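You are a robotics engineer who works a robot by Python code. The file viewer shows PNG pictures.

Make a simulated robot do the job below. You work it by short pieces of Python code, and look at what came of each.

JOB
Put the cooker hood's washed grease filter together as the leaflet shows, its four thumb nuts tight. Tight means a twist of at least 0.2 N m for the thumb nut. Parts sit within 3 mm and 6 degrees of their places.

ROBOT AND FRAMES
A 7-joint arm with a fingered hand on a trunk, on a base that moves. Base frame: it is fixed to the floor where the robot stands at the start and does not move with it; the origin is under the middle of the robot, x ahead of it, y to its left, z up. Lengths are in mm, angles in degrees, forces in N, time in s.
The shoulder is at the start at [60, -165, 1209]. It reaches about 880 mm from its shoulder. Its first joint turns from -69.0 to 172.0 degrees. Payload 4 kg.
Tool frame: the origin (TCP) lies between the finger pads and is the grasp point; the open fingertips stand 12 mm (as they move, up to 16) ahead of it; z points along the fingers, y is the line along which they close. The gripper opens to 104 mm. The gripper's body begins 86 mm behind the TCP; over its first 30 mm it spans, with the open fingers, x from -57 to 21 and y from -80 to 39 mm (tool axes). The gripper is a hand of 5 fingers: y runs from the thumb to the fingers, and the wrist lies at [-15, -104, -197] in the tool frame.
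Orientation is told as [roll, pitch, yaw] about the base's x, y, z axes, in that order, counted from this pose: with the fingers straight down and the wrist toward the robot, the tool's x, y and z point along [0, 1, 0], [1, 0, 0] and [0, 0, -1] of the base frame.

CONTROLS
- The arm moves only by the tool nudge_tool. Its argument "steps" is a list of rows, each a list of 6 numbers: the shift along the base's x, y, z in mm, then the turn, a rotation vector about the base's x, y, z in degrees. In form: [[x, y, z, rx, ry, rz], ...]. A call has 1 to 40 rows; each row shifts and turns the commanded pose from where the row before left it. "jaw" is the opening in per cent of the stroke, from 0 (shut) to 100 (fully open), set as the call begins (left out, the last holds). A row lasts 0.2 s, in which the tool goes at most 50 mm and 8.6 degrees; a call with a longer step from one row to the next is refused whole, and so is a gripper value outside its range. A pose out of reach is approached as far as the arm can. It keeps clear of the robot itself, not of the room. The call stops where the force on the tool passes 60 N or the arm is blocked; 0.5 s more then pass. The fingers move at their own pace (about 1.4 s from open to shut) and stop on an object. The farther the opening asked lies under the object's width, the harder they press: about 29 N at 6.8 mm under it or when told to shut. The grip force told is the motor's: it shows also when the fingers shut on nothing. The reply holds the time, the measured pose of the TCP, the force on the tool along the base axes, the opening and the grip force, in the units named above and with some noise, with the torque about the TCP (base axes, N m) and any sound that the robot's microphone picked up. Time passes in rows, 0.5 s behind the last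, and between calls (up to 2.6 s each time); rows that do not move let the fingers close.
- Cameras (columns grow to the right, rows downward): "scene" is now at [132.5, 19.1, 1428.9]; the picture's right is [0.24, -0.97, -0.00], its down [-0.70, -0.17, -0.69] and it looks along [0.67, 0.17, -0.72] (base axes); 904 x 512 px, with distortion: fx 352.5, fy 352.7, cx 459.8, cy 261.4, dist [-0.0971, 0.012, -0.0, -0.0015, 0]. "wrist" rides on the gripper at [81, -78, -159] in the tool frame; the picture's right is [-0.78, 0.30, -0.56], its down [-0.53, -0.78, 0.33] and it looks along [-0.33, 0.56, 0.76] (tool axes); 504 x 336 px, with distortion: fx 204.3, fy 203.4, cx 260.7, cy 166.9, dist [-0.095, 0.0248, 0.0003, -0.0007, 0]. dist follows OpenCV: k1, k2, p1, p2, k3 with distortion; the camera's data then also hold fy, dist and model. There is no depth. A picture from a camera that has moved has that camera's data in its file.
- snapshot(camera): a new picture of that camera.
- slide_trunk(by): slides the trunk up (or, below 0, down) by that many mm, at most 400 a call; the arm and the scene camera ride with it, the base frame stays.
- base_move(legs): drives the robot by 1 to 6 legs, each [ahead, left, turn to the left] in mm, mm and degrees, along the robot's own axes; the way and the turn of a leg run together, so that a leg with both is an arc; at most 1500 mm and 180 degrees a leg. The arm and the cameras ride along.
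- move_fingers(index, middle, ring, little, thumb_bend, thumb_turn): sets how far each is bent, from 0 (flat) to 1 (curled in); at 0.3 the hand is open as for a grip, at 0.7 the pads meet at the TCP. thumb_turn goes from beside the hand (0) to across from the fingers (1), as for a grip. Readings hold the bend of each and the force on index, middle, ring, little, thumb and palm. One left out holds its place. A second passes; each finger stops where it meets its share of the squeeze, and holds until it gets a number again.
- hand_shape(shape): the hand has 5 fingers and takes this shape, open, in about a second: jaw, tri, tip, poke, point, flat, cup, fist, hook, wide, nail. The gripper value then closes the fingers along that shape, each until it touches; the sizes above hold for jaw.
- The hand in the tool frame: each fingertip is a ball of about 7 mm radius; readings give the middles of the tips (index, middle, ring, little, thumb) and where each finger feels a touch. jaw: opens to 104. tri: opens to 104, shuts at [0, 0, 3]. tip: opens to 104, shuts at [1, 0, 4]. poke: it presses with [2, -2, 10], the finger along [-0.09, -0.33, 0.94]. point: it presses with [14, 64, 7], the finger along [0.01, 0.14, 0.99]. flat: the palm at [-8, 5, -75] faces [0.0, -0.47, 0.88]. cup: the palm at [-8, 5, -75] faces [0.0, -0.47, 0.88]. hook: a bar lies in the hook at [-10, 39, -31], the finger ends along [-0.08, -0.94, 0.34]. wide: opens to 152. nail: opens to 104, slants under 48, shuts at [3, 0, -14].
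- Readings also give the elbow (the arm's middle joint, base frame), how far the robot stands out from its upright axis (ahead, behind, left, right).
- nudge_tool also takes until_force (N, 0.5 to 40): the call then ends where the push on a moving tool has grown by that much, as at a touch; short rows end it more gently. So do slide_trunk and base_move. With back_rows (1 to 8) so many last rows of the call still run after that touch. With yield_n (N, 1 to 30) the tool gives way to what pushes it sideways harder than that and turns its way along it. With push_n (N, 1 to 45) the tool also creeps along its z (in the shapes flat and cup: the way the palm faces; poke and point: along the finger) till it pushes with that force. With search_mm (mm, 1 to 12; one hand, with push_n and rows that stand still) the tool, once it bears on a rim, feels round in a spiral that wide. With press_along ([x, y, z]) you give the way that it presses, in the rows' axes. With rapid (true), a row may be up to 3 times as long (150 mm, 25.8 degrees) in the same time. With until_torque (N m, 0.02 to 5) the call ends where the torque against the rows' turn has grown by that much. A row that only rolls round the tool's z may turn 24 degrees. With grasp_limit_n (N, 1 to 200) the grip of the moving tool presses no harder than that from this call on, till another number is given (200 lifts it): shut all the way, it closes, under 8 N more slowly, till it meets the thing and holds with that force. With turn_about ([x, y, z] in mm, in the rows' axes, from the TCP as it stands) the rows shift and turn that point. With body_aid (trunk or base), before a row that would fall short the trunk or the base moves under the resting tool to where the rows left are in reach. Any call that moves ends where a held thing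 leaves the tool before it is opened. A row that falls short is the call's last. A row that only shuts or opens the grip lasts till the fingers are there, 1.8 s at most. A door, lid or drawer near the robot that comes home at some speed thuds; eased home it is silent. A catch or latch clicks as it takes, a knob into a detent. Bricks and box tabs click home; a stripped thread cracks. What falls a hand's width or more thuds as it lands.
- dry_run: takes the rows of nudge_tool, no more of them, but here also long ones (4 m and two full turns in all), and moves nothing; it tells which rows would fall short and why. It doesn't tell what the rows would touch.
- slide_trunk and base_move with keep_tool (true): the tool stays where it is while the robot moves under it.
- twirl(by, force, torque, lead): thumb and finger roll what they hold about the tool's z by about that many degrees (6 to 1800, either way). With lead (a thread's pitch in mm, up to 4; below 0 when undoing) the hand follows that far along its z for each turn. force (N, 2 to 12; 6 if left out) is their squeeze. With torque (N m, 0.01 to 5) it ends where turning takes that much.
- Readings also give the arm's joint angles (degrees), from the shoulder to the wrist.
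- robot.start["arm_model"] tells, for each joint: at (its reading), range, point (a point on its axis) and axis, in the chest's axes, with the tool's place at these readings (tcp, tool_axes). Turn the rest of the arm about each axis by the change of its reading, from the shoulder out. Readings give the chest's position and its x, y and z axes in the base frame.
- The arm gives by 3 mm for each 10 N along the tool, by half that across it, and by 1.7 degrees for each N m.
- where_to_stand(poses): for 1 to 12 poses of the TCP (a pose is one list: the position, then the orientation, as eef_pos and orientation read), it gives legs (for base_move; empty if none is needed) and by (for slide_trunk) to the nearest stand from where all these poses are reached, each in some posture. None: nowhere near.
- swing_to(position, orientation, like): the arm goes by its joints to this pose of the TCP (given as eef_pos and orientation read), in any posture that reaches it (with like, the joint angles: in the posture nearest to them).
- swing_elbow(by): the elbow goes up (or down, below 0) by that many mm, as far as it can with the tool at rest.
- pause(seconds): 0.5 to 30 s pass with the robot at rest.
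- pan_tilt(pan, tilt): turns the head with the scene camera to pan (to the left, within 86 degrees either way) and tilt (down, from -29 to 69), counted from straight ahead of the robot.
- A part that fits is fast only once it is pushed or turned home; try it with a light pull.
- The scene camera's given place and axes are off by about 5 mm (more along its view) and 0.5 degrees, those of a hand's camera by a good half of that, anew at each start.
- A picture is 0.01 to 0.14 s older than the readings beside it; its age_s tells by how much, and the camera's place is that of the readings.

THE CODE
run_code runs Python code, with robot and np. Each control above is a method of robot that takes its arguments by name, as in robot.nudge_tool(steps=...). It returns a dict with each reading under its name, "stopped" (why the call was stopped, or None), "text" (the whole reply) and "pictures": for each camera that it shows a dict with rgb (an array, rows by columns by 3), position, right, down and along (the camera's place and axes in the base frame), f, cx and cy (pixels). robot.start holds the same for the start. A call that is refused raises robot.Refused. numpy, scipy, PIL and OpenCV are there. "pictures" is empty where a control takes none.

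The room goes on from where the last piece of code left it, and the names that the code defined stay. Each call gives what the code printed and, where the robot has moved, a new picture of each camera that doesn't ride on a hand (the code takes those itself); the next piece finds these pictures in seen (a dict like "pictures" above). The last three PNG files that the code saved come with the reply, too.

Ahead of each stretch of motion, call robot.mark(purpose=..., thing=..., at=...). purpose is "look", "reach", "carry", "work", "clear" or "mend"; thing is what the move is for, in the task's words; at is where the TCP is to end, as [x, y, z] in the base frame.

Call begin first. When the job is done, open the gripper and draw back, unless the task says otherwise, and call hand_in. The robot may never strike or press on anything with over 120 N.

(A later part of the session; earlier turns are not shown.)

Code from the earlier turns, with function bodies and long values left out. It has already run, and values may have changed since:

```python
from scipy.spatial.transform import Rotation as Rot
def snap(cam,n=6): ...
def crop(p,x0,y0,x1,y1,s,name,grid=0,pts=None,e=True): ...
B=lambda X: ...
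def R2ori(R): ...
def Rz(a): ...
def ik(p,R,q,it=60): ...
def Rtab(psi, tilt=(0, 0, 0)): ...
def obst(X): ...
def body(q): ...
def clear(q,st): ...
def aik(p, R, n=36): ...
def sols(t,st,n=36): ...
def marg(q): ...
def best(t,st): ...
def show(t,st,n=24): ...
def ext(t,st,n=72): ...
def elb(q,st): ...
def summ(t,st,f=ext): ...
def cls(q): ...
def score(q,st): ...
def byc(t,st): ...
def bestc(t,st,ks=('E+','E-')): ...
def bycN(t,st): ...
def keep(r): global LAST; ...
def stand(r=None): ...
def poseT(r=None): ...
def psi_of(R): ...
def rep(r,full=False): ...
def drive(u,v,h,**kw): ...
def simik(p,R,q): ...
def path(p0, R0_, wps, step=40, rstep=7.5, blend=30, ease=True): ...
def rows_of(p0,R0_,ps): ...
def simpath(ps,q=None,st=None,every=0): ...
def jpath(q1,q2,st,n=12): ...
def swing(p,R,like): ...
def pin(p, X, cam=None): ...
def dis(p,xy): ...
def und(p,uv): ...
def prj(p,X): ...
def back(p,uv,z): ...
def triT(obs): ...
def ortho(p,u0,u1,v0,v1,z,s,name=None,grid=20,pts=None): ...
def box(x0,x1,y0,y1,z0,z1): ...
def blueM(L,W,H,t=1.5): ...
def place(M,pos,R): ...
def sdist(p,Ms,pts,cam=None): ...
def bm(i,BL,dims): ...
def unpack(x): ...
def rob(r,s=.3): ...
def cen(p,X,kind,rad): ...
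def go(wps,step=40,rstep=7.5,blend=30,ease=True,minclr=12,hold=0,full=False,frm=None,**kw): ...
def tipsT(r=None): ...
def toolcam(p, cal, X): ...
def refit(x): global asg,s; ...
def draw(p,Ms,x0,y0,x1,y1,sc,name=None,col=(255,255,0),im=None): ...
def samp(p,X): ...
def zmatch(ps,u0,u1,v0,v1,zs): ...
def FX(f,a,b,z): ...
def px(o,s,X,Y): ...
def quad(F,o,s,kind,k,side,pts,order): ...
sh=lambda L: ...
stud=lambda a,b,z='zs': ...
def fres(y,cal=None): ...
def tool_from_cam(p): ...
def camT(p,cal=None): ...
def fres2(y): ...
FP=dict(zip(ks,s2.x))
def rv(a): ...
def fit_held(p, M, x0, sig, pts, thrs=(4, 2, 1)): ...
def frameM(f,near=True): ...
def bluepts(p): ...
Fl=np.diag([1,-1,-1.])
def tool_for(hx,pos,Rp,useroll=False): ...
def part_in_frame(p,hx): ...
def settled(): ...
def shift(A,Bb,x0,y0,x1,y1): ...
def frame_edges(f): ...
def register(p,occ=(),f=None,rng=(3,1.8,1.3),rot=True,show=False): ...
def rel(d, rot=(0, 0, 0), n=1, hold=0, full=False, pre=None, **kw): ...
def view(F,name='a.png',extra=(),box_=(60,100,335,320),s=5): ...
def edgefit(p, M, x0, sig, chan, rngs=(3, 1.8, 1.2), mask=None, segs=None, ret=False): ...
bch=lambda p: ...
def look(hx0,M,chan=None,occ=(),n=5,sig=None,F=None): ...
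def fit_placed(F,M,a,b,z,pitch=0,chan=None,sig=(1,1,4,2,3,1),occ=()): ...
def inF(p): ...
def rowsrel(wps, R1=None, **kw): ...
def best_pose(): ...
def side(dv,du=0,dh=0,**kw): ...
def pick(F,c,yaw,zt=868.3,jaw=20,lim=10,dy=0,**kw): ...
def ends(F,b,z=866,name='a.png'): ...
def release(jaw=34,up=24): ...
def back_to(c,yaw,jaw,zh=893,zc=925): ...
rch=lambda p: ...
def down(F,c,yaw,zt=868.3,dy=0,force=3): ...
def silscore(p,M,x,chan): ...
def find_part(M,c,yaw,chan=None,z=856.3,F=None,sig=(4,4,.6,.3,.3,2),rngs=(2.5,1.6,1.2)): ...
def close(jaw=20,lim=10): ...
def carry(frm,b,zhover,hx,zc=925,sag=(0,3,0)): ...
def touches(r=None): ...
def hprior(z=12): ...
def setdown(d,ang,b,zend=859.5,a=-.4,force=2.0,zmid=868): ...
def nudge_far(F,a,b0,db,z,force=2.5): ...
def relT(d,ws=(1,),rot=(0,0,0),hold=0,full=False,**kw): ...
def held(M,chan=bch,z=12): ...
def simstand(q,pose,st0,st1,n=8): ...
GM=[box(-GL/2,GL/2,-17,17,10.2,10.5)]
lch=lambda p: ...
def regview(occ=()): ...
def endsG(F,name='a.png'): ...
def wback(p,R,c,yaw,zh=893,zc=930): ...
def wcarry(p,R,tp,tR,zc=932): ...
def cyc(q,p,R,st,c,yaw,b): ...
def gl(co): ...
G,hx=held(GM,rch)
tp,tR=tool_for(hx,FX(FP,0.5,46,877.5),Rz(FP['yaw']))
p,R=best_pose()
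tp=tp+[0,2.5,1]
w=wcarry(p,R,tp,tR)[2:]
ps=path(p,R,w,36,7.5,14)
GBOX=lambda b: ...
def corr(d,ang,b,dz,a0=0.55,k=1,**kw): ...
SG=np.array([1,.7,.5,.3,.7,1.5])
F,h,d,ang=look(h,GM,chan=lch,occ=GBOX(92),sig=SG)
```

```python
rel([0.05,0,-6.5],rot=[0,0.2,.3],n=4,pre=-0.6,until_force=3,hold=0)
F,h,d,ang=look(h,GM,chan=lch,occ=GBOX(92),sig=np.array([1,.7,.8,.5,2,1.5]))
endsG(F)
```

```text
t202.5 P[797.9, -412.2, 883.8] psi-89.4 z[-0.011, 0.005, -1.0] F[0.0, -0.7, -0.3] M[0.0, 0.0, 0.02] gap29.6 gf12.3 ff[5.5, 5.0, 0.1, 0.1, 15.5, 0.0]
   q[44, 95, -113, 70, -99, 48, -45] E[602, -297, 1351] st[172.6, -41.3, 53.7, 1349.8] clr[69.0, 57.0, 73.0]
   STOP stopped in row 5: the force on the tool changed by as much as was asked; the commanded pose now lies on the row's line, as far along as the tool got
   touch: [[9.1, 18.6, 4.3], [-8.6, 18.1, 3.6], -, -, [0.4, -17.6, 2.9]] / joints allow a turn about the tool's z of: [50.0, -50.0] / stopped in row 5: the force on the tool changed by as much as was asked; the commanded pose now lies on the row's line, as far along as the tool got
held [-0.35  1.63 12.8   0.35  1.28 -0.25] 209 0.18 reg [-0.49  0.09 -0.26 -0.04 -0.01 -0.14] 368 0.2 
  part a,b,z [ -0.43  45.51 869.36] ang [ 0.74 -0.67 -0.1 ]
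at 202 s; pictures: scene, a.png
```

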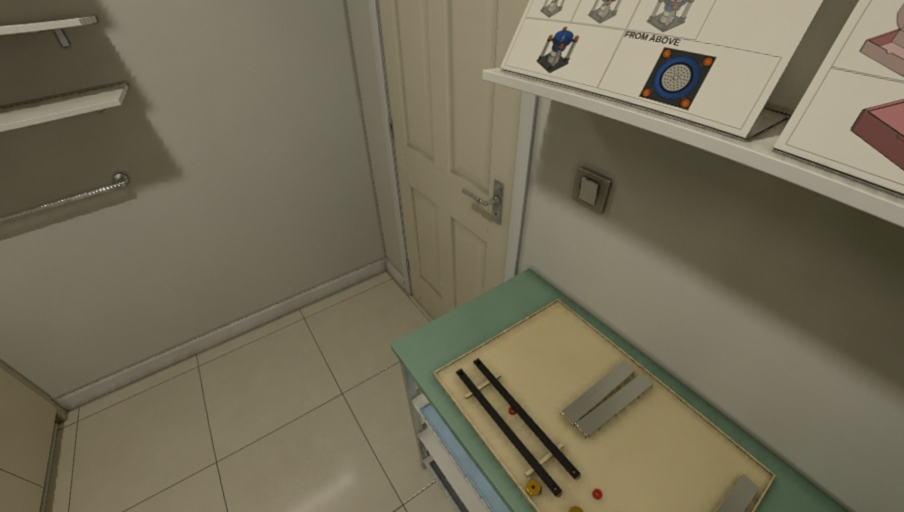

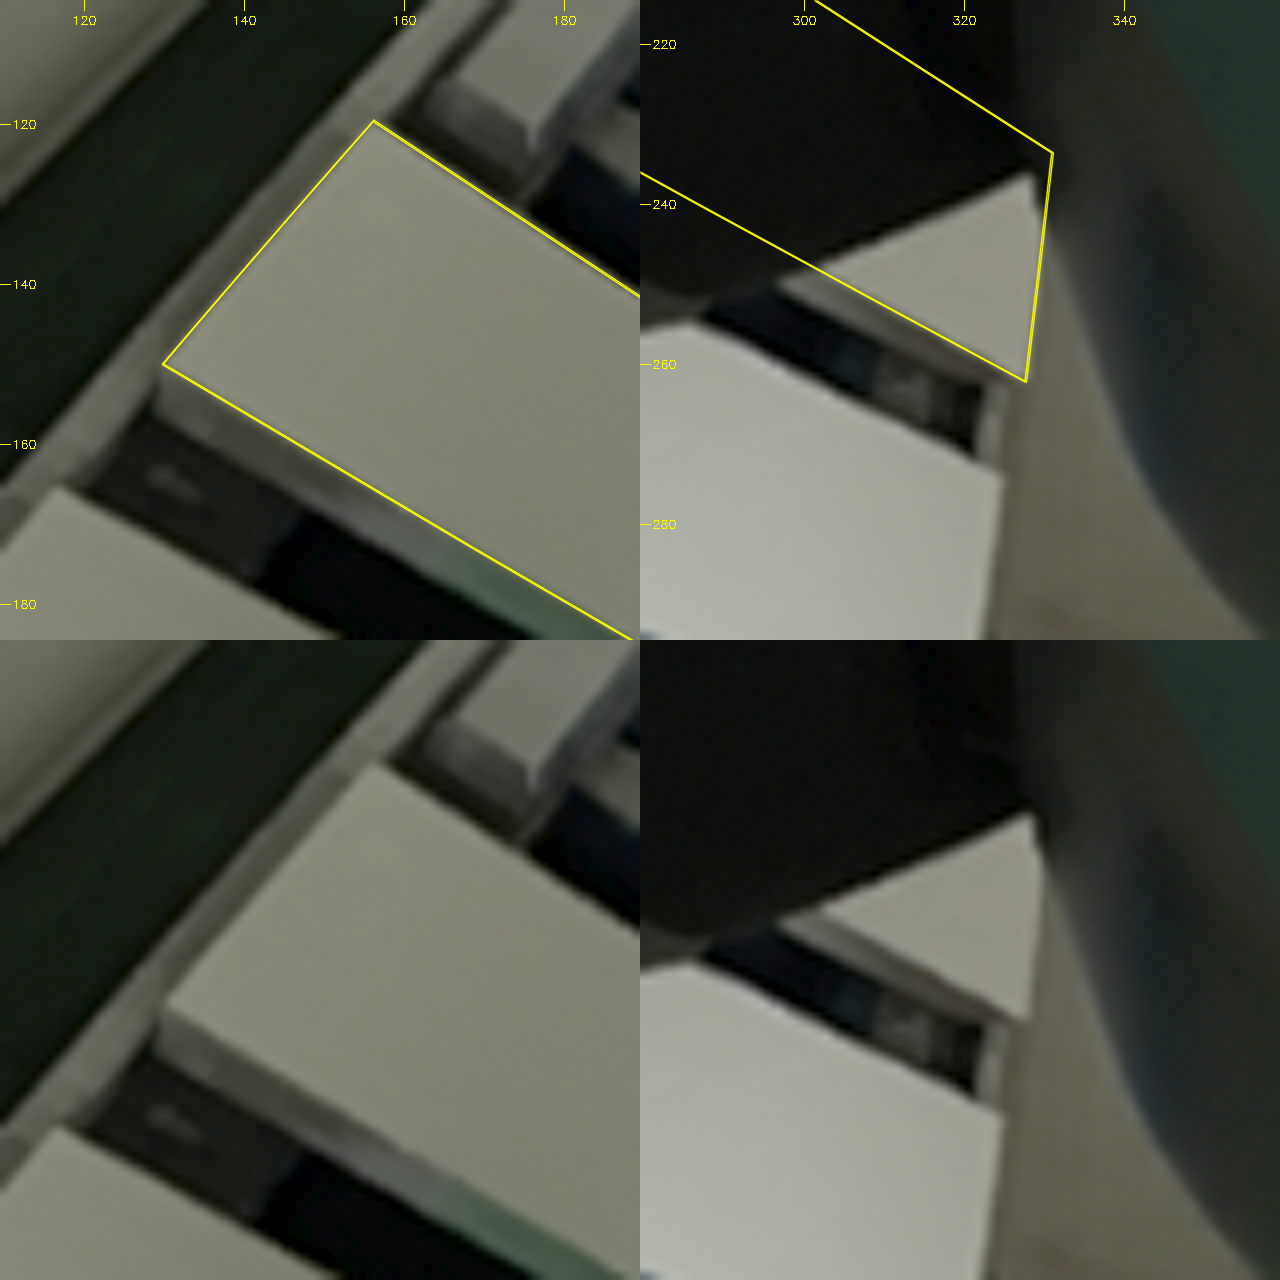

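```python
robot.mark(purpose='clear',thing='second grey channel',at=B(poseT()[0]+[0,0,24]).tolist())
rep(robot.nudge_tool(steps=[[0,0,.5,0,0,0],[0,0,1,0,0,0]],jaw=35))
rep(robot.nudge_tool(steps=[[0,0,24*w_,0,0,0] for w_ in (.2,.45,.35)]))
F=snap('wrist',5)
d,ang=fit_placed(F,GM,0.4,46,866.3,chan=lch,sig=(1,1,3,2,2,1),occ=GBOX(92))
view(F,'a.png',box_=(60,60,350,336),s=4)
d,ang=fit_placed(F,GM,0.4,92,866.3,chan=lch,sig=(1,1,3,2,2,1),occ=GBOX(46))
```

```text
t204.0 P[798.7, -413.7, 886.0] psi-89.5 z[-0.011, 0.003, -1.0] F[-0.8, -3.3, -0.7] M[0.0, 0.02, -0.05] gap34.4 gf0.0 ff[0.0, 0.1, 0.1, 0.0, 4.6, 0.1]
   q[44, 95, -112, 71, -99, 48, -45] E[601, -296, 1352] st[172.4, -40.2, 53.7, 1349.5] clr[70.0, 57.0, 73.0]
   touch: [-, -, -, -, [2.6, -27.8, 5.8]] / joints allow a turn about the tool's z of: [60.0, -50.0]
t205.2 P[798.6, -411.9, 909.4] psi-89.5 z[-0.011, 0.005, -1.0] F[1.1, 0.7, 0.5] M[0.01, 0.01, 0.01] gap36.2 gf0.0 ff[0.0, 0.0, 0.0, 0.0, 0.1, 0.0]
   q[45, 99, -109, 74, -101, 51, -46] E[592, -309, 1370] st[171.2, -40.0, 53.8, 1348.7] clr[77.0, 58.0, 75.0]
   joints allow a turn about the tool's z of: [60.0, -110.0]
placed [ -0.39  45.98 867.18] [-0.88 -0.02 -0.05] 251 0.12 reg [ 0.29  0.64 -1.45 -0.01 -0.03 -0.06] ends z [867.2 867.1]
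placed [  1.29  94.78 867.77] [-2.59  1.76 -0.66] 55 0.44 reg [ 0.29  0.64 -1.45 -0.01 -0.03 -0.06] ends z [864.8 870.7]
at 205 s; pictures: scene, a.png
```

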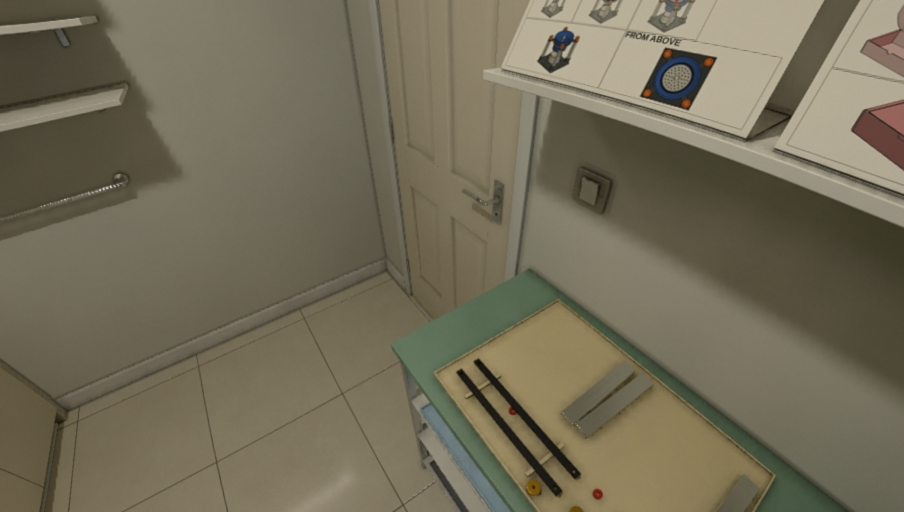

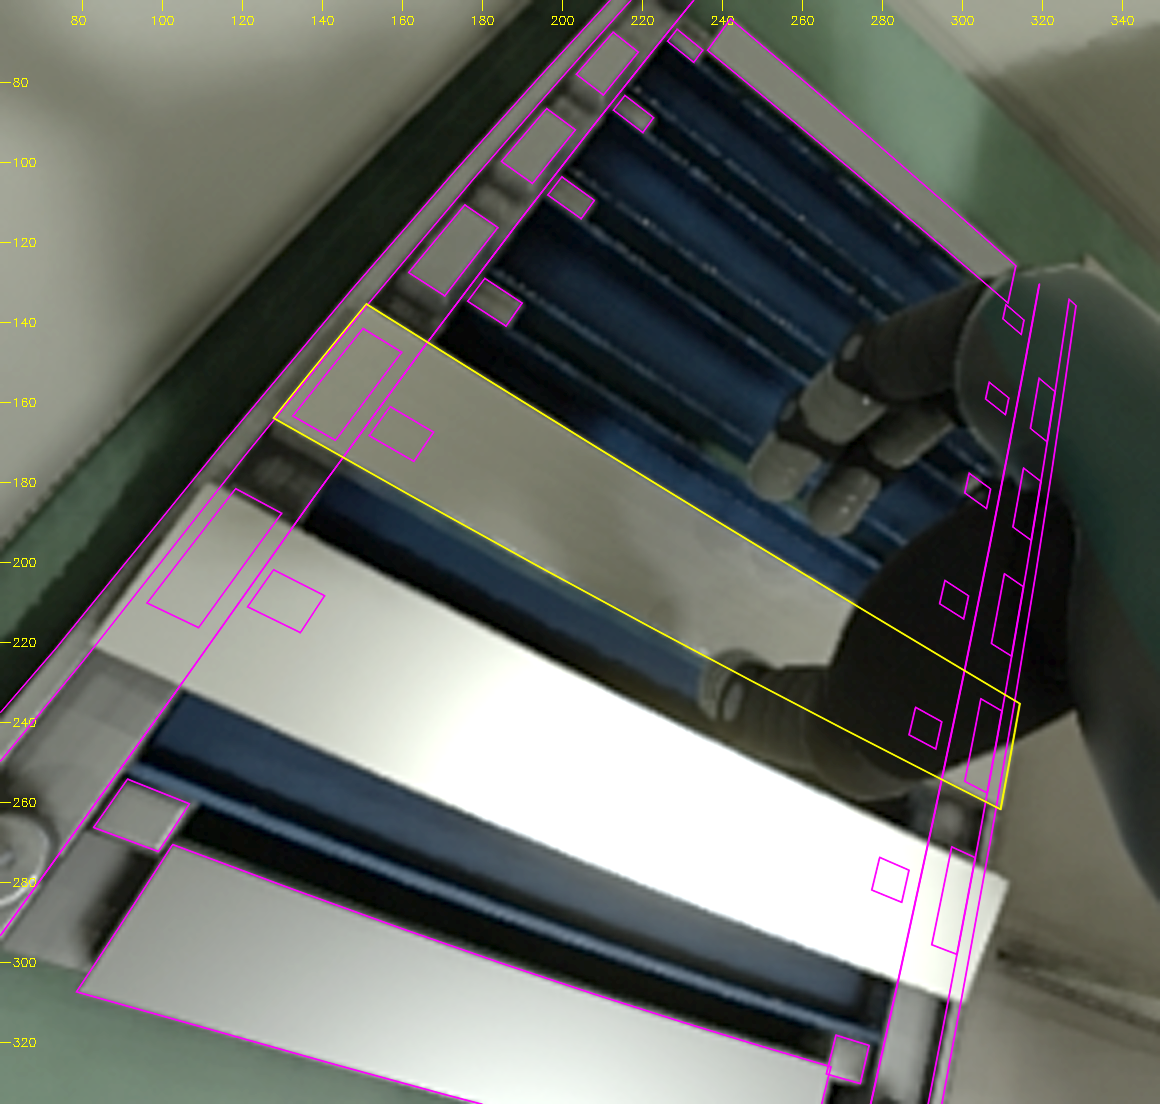

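```python
def fit_roll(F,b,z,roll,chan=lch,sig=(1,3,4,10,2,1),a=0.5):
    t,R=F['tool'];off=F['off'].copy();Rf=Rz(FP['yaw'])
    h0=np.r_[R.T@(FX(FP,a,b,z)-t),np.degrees(Rot.from_matrix(R.T@Rf@rv([roll,0,0])@Fl).as_rotvec())]
    h,n,sd=edgefit(F,GM,h0,np.array(sig,float),chan(F),rngs=(5,3,1.8,1.2));c=t+R@h[:3];Rp=R@rv(h[3:])@Fl;F['Mh']=place(GM,c,Rp)
    d=Rf.T@(c-[FP['uc'],FP['vc'],0]);ang=np.degrees(Rot.from_matrix(Rf.T@Rp).as_rotvec());print('placed',d.round(2),ang.round(2),n,sd)
    return d,ang
d,ang=fit_roll(F,93,870,-12)
draw(F,F['Mh']+place([box(-111,111,-17,17,0,10.5)],FX(FP,*d),Rz(FP['yaw'])@rv(ang)),60,150,330,336,5,'a.png')
crop(F,70,150,160,240,10,'b.png');crop(F,250,240,340,330,10,'c.png')
```

```text
placed [  0.44  97.23 871.36] [-14.11   0.08  -0.27] 502 0.1
at 205 s; pictures: a.png, b.png, c.png
```

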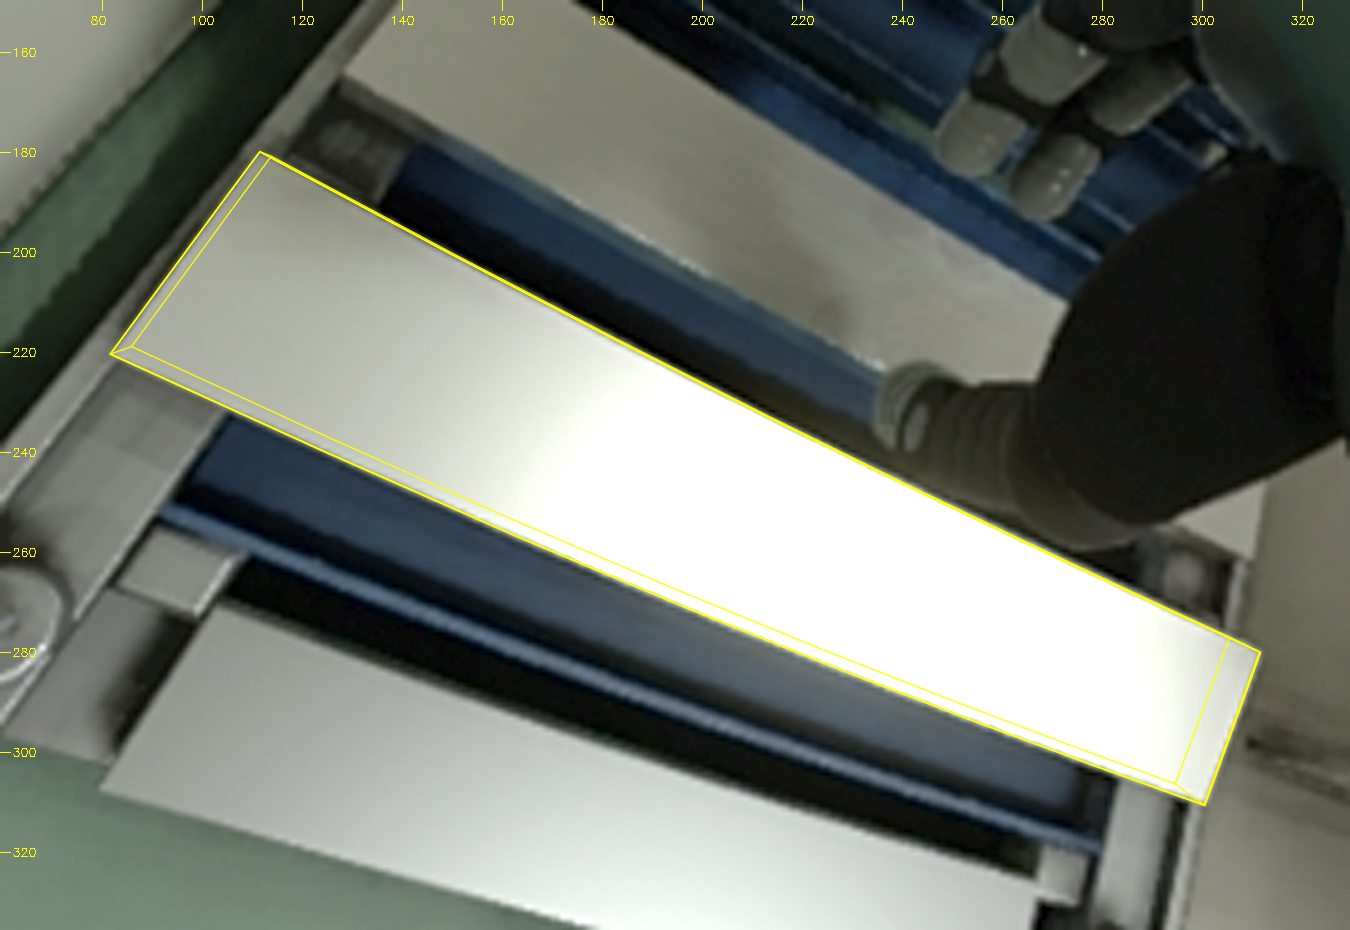

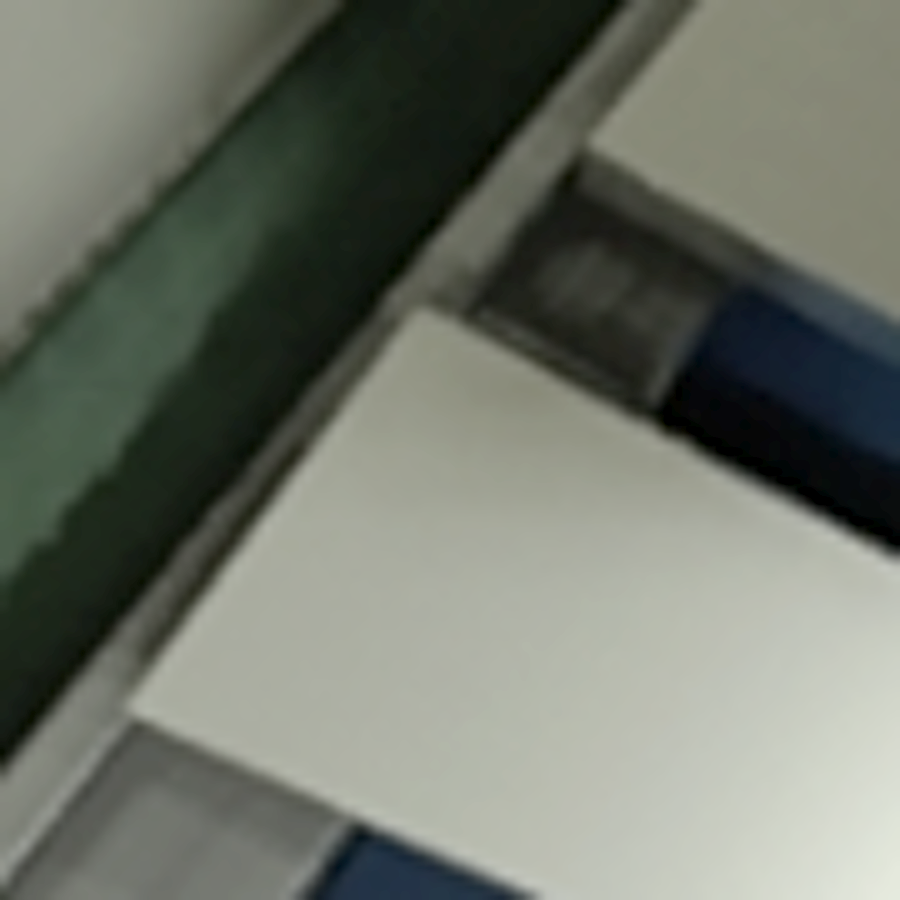

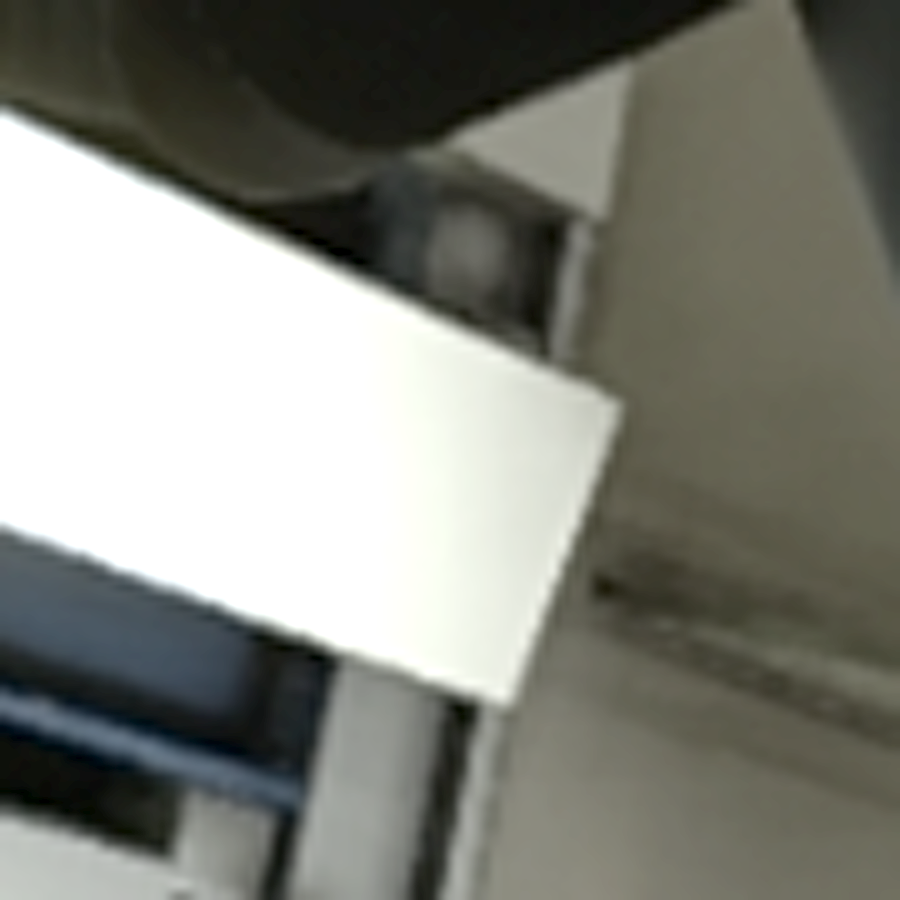

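```python
t,R=F['tool'];print(inF(t))
robot.mark(purpose='mend',thing='first grey channel, rolled onto its blocks',at=B(FX(FP,0,62,879.5)).tolist())
Rg=Rtab(-89.2)
go([(FX(FP,0,73,905),Rg),(FX(FP,0,73,892),Rg)],step=16,blend=4,frm=(t,R),jaw=88,full=True)
F=regview(GBOX(46)+GBOX(97))
```

```text
[  0.42260885  47.82051007 908.07660618]
t206.5 P[796.7, -387.8, 895.1] psi-89.0 z[-0.002, 0.002, -1.0] F[0.3, -0.4, 0.8] M[-0.02, 0.0, 0.0] gap93.0 gf0.0 ff[0.1, 0.1, 0.0, 0.0, 0.0, 0.0]
   q[44, 97, -108, 76, -104, 52, -41] E[597, -301, 1357] st[171.2, -39.8, 53.8, 1348.7] clr[69.0, 61.0, 73.0]
   joints allow a turn about the tool's z of: [70.0, -100.0]
   tips[[9.0, 53.7, 4.3], [-8.8, 52.7, 3.9], [-25.3, -6.3, -54.9], [-36.4, -8.3, -61.7], [0.3, -54.0, 3.1]] bend[0.35, 0.35, 0.95, 0.96, 0.33, 0.98]
reg [-0.42  0.04 -2.63 -0.03 -0.02 -0.07] 417 0.23 tool in frame [ -1.   72.5 892.9]
at 206 s; pictures: scene
```

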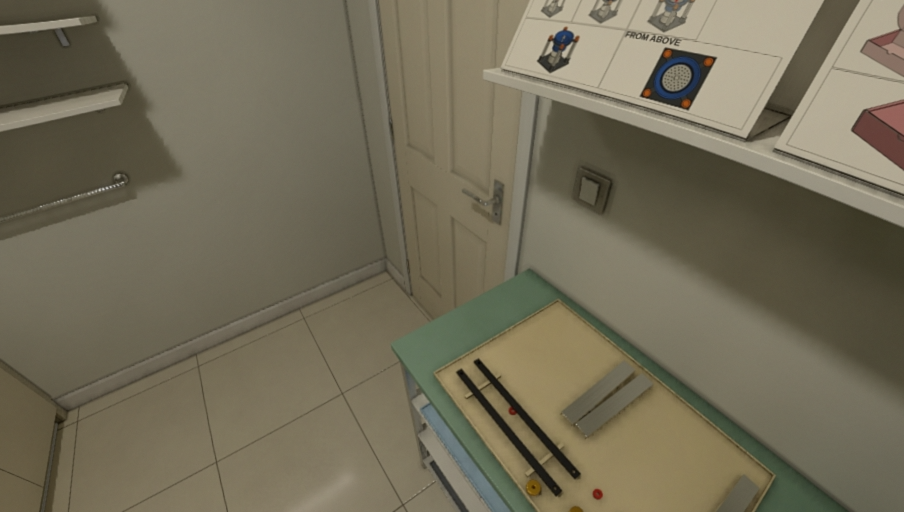

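```python
Rf=Rz(FP['yaw'])
rows=[np.r_[B(Rf@np.array(x,float)),0,0,0].tolist() for x in ([0.5,0,-5],[0.5,0,-5],[0,-.5,-3.3],[0,-3,0],[0,-3,0],[0,-2,0],[0,-2,0])]
rep(robot.nudge_tool(steps=rows,until_force=2),True)
F=regview(GBOX(46)+GBOX(95))
d,ang=fit_roll(F,92,866.8,0)
view(F,'a.png',box_=(60,100,350,336),s=4)
```

```text
t208.7 P[798.3, -396.7, 880.7] psi-88.9 z[-0.002, 0.002, -1.0] F[-1.0, 0.8, 0.0] M[0.01, -0.01, -0.01] gap93.3 gf0.0 ff[0.0, 0.0, 0.0, 0.0, 0.5, 0.1]
   q[42, 94, -110, 72, -101, 49, -42] E[605, -294, 1350] st[171.3, -39.6, 53.8, 1348.7] clr[66.0, 60.0, 74.0]
   touch: [-, -, -, -, [0.5, -45.9, 0.9]] / joints allow a turn about the tool's z of: [60.0, -50.0]
   tips[[9.0, 53.7, 4.3], [-8.8, 52.7, 3.9], [-25.3, -6.3, -54.9], [-36.4, -8.3, -61.7], [0.3, -54.0, 3.1]] bend[0.35, 0.35, 0.95, 0.96, 0.33, 0.98]
reg [-0.59 -0.68 -1.91 -0.07 -0.02 -0.05] 400 0.23 tool in frame [  0.6  62.8 879.1]
placed [  0.47  91.69 867.07] [-0.95 -0.08 -0.05] 344 0.15
at 209 s; pictures: scene, a.png
```

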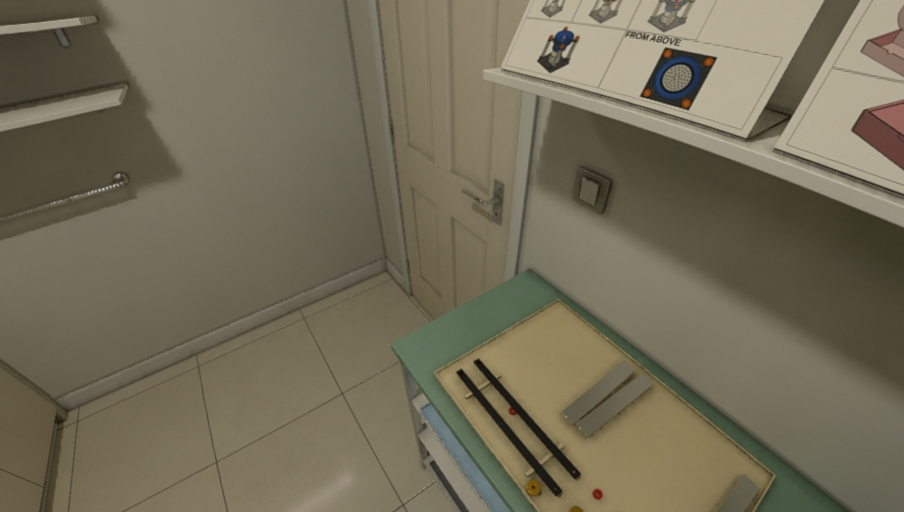

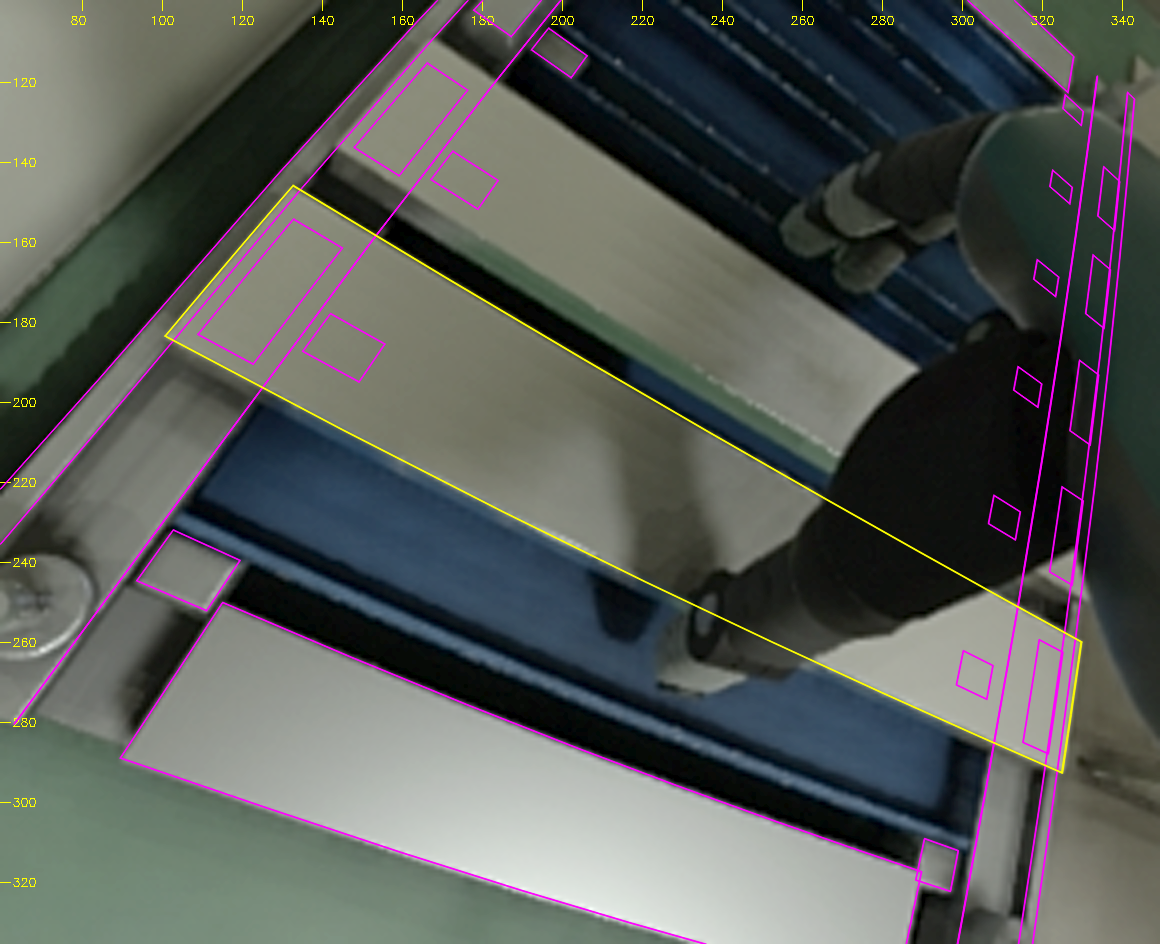

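```python
robot.mark(purpose='reach',thing='third grey channel',at=B([751,166,877]).tolist())
p,R=best_pose();Rg=Rtab(-93.5)
w=[(p+[0,3,2],R),(p+[0,4,30],R),([795,-330,928],R),([790,-200,928],Rtab(-90)),([753,144,911],Rg),([751,165,893],Rg)]
ps=path(p,R,w,40,7.5,10)
for a_,R_ in ps[:5]: print(a_.round(1))
print(simpath(ps))
rep(robot.nudge_tool(steps=rows_of(p,R,[(p+[0,2.5,2],R),(p+[0,3.5,12],R),(p+[0,6,30],R)])))
p,R=p+[0,6,30],R
go(w[2:],step=40,blend=18,frm=(p,R),jaw=38,full=True)
F,c4,y4=find_part(GM,(752,172),-4,chan=rch);M4=F['Mh']
F,c3,y3=find_part(GM,(749,214.5),-1,chan=rch,F=F)
draw(F,F['Mh']+M4,60,60,350,336,4,'a.png')
```

```text
[ 799.2 -392.6  896.4]
[ 797.7 -369.5  917.1]
[ 795.2 -332.9  926.8]
[ 793.7 -295.1  928. ]
[ 792.2 -257.1  928. ]
(array([  62.54390395,   38.32493233,  -87.15491252,   56.80604074, -108.38458201,  102.69854544,  -11.8083101 ]), array([71., 59., 71., 11.]), True)
t209.7 P[798.5, -391.7, 910.2] psi-89.0 z[-0.002, 0.002, -1.0] F[1.1, 0.7, 0.2] M[0.01, -0.0, 0.03] gap92.1 gf0.1 ff[0.0, 0.0, 0.1, 0.1, 0.0, 0.0]
   q[44, 99, -106, 77, -104, 53, -43] E[592, -308, 1371] st[171.1, -39.8, 53.7, 1348.7] clr[77.0, 60.0, 74.0]
   joints allow a turn about the tool's z of: [70.0, -120.0]
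t213.4 P[751.2, 165.7, 893.2] psi-93.6 z[-0.001, -0.009, -1.0] F[-0.1, 0.3, 0.4] M[-0.01, -0.02, -0.02] gap38.7 gf0.1 ff[0.0, 0.0, 0.0, 0.0, 0.1, 0.1]
   q[63, 39, -88, 58, -108, 103, -11] E[641, 0, 1226] st[171.2, -34.3, 53.7, 1349.6] clr[239.0, 102.0, 155.0]
   joints allow a turn about the tool's z of: [180.0, -160.0]
   tips[[8.6, 27.3, 4.3], [-9.7, 27.6, 4.3], [-25.3, -6.3, -54.9], [-36.1, -7.8, -62.6], [0.4, -28.1, 2.7]] bend[0.55, 0.55, 0.95, 0.96, 0.55, 1.0]
found [751.8 173.4 857. ] -3.9 264 0.17 [(17.0, np.float64(173.4)), (17.0, np.float64(173.4)), (16.7, np.float64(172.7)), (17.0, np.float64(173.4)), (17.0, np.float64(173.4))] tool [751.4 164.8 894. ]
found [748.3 215.8 857.3] -0.7 533 0.25 [(14.4, np.float64(215.8)), (14.4, np.float64(215.8)), (6.2, np.float64(213.3)), (10.9, np.float64(215.8)), (14.4, np.float64(215.8))] tool [751.4 164.8 894. ]
at 213 s; pictures: scene, a.png
```

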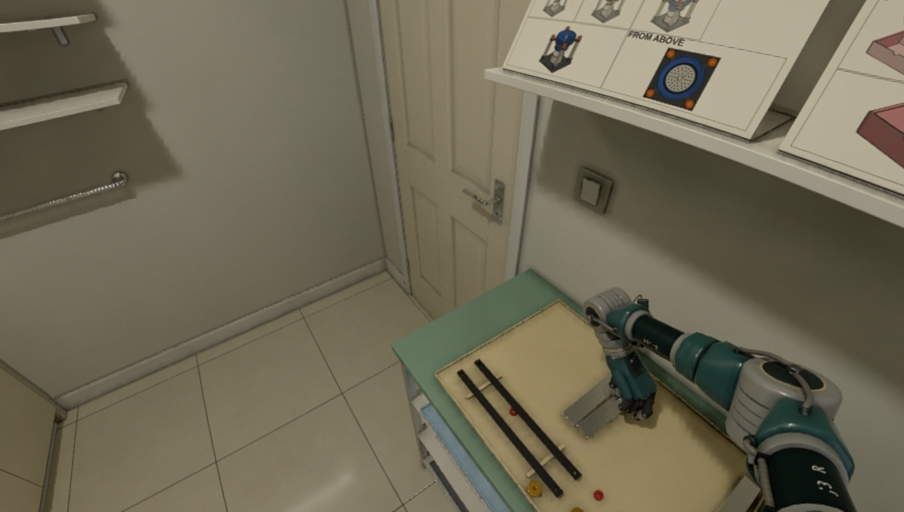

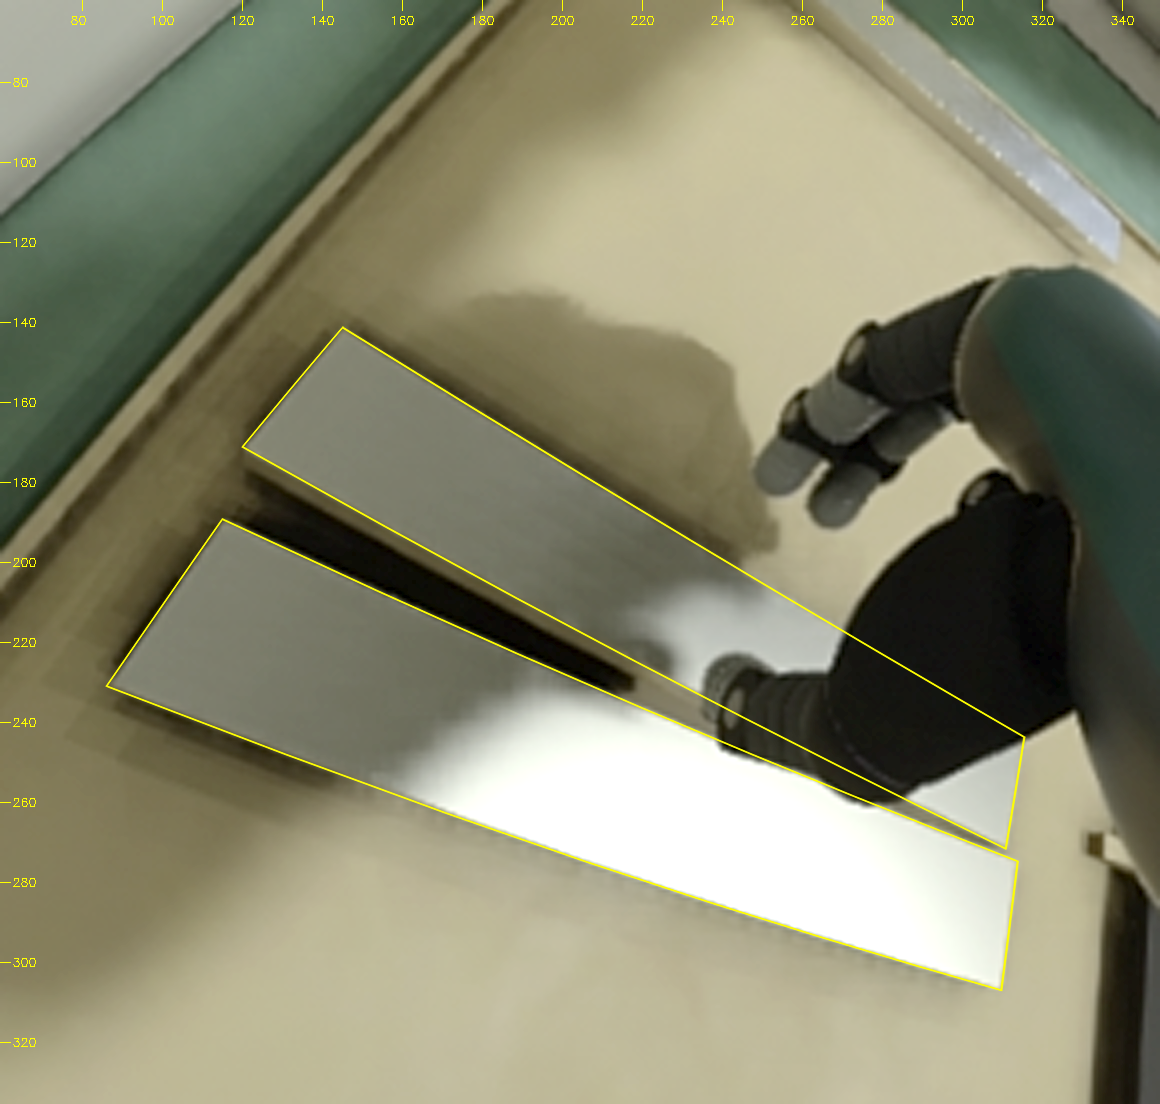

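```python
t,R=F['tool'];Rg=Rtab(-93.6)
go([([751.4,166.6,884],Rg),([751.4,166.6,875.5],Rg)],step=4,blend=1,frm=(t,R),until_force=1.5,full=True)
F,c4,y4=find_part(GM,c4[:2],y4,chan=rch)
```

```text
t215.3 P[750.3, 167.4, 874.9] psi-93.6 z[0.002, 0.003, -1.0] F[-0.4, 0.5, 0.8] M[0.02, -0.03, 0.01] gap38.6 gf0.1 ff[0.1, 0.1, 0.0, 0.0, 1.1, 0.0]
   q[61, 38, -88, 55, -109, 100, -12] E[636, 2, 1218] st[170.9, -34.0, 53.8, 1349.5] clr[242.0, 103.0, 165.0]
   STOP stopped in row 6: the force on the tool changed by as much as was asked; the commanded pose now lies on the row's line, as far along as the tool got
   touch: [-, -, -, -, [1.0, -25.3, 7.9]] / joints allow a turn about the tool's z of: [180.0, -180.0] / stopped in row 6: the force on the tool changed by as much as was asked; the commanded pose now lies on the row's line, as far along as the tool got
   tips[[8.6, 27.3, 4.3], [-9.7, 27.6, 4.3], [-25.3, -6.3, -54.9], [-36.1, -7.8, -62.6], [0.4, -28.1, 2.7]] bend[0.55, 0.55, 0.95, 0.96, 0.54, 1.0]
found [751.6 173.6 855.9] -3.79 222 0.2 [(18.8, np.float64(173.6)), (18.8, np.float64(173.7)), (18.8, np.float64(173.7)), (15.5, np.float64(173.8)), (15.5, np.float64(174.2))] tool [750.8 167.6 874.2]
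at 215 s; pictures: scene
```

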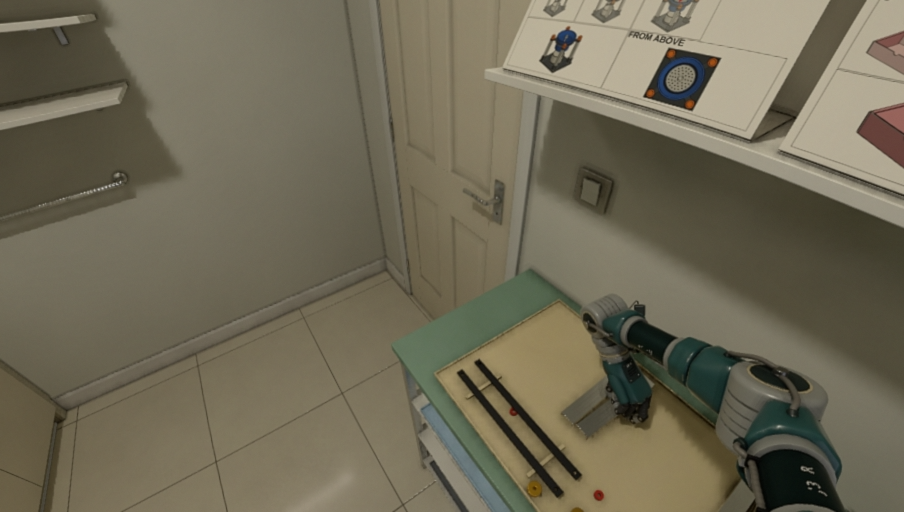

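```python
relT([-0.8,-14,-0.3],ws=(.2,.3,.3,.2),full=True)
F,c4,y4=find_part(GM,c4[:2]+[0,-13],y4,chan=rch,sig=(4,4,.6,.3,.3,4));M4=F['Mh']
F,c3,y3=find_part(GM,c3[:2],y3,chan=rch,F=F)
draw(F,F['Mh']+M4,60,60,350,336,4,'a.png')
```

```text
t217.0 P[750.6, 152.6, 873.1] psi-93.6 z[0.002, 0.003, -1.0] F[-0.7, 0.5, -0.5] M[0.0, 0.02, 0.03] gap39.1 gf0.0 ff[0.0, 0.1, 0.0, 0.0, 0.2, 0.0]
   q[61, 40, -88, 59, -109, 100, -11] E[642, -13, 1219] st[171.1, -34.1, 53.8, 1349.5] clr[230.0, 104.0, 161.0]
   joints allow a turn about the tool's z of: [180.0, -180.0]
   tips[[8.6, 27.3, 4.3], [-9.7, 27.6, 4.3], [-25.3, -6.3, -54.9], [-36.1, -7.8, -62.6], [0.4, -28.1, 2.7]] bend[0.55, 0.55, 0.95, 0.96, 0.54, 1.0]
found [751.8 157.3 856.2] -4.1 216 0.2 [(7.3, np.float64(159.2)), (1.0, np.float64(163.4)), (17.4, np.float64(157.3)), (5.2, np.float64(159.4)), (4.5, np.float64(159.6))] tool [750.6 152.  873.8]
found [749.1 218.  857.1] -0.94 632 0.24 [(16.4, np.float64(218.0)), (16.4, np.float64(218.0)), (4.3, np.float64(215.0)), (13.2, np.float64(218.0)), (12.8, np.float64(218.1))] tool [750.6 152.  873.8]
at 217 s; pictures: scene, a.png
```

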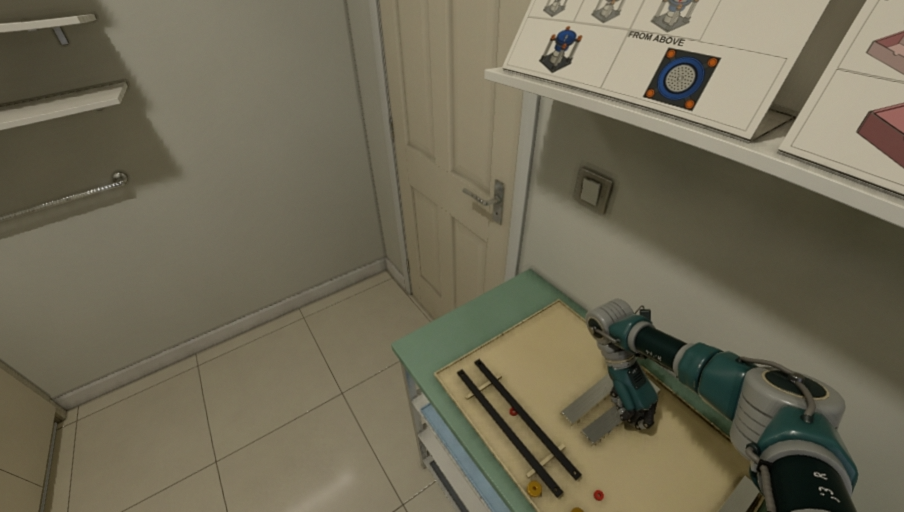

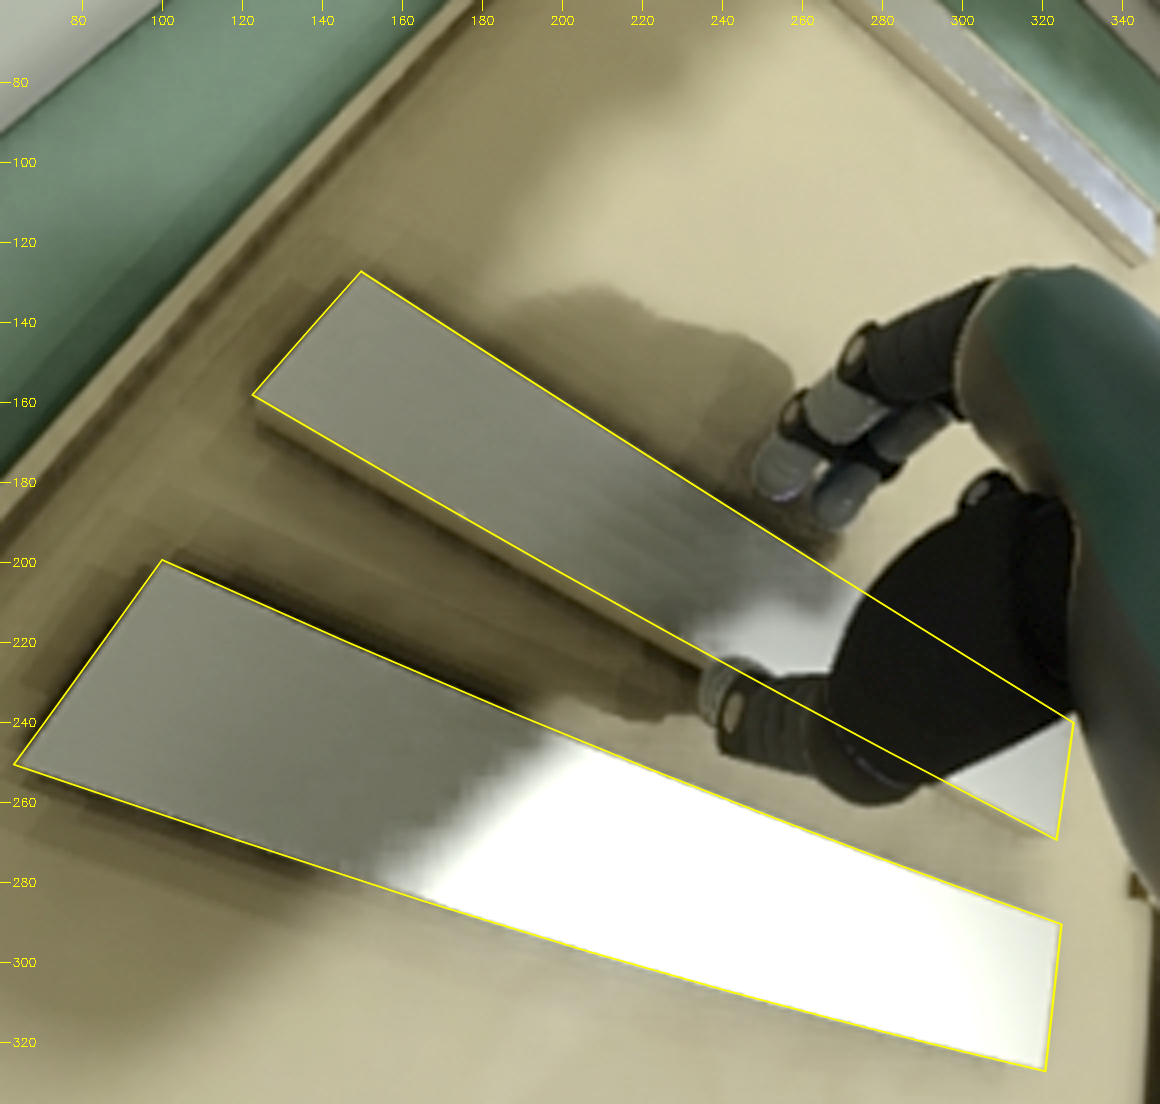

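```python
rep(robot.nudge_tool(steps=[np.r_[B([.8,4,-1]),0,0,-.3].tolist(),np.r_[B([.4,1.3,-4]),0,0,0].tolist()]))
close(20,12)
G,hx=held(GM,rch)
```

```text
t217.9 P[750.7, 156.4, 869.2] psi-93.6 z[0.002, 0.003, -1.0] F[1.1, 0.5, -0.3] M[0.03, -0.02, 0.01] gap38.6 gf0.1 ff[0.0, 0.0, 0.0, 0.1, 0.0, 0.1]
   q[61, 39, -88, 57, -109, 100, -12] E[639, -8, 1216] st[171.1, -34.1, 53.8, 1349.6] clr[234.0, 102.0, 165.0]
   joints allow a turn about the tool's z of: [180.0, -180.0]
t219.0 P[750.8, 156.5, 869.1] psi-93.6 z[0.002, 0.003, -1.0] F[0.2, -0.2, 0.7] M[0.01, 0.01, -0.01] gap28.1 gf12.2 ff[6.2, 5.3, 0.0, 0.0, 11.4, 0.0]
   q[61, 39, -88, 57, -109, 100, -12] E[639, -8, 1216] st[171.2, -34.1, 53.8, 1349.5] clr[234.0, 102.0, 165.0]
   mean force: [-0.13, -0.04, 0.23] / touch: [[9.5, 15.7, 3.8], [-8.2, 15.4, 4.4], -, -, [0.0, -18.2, 2.8]] / joints allow a turn about the tool's z of: [180.0, -180.0]
in hand [-1.13 -1.16 12.44 -0.1   0.26 -0.56] 188 0.22 [ 0.  -1.3 12.   0.   0.  -0.6]
at 219 s; pictures: scene
```

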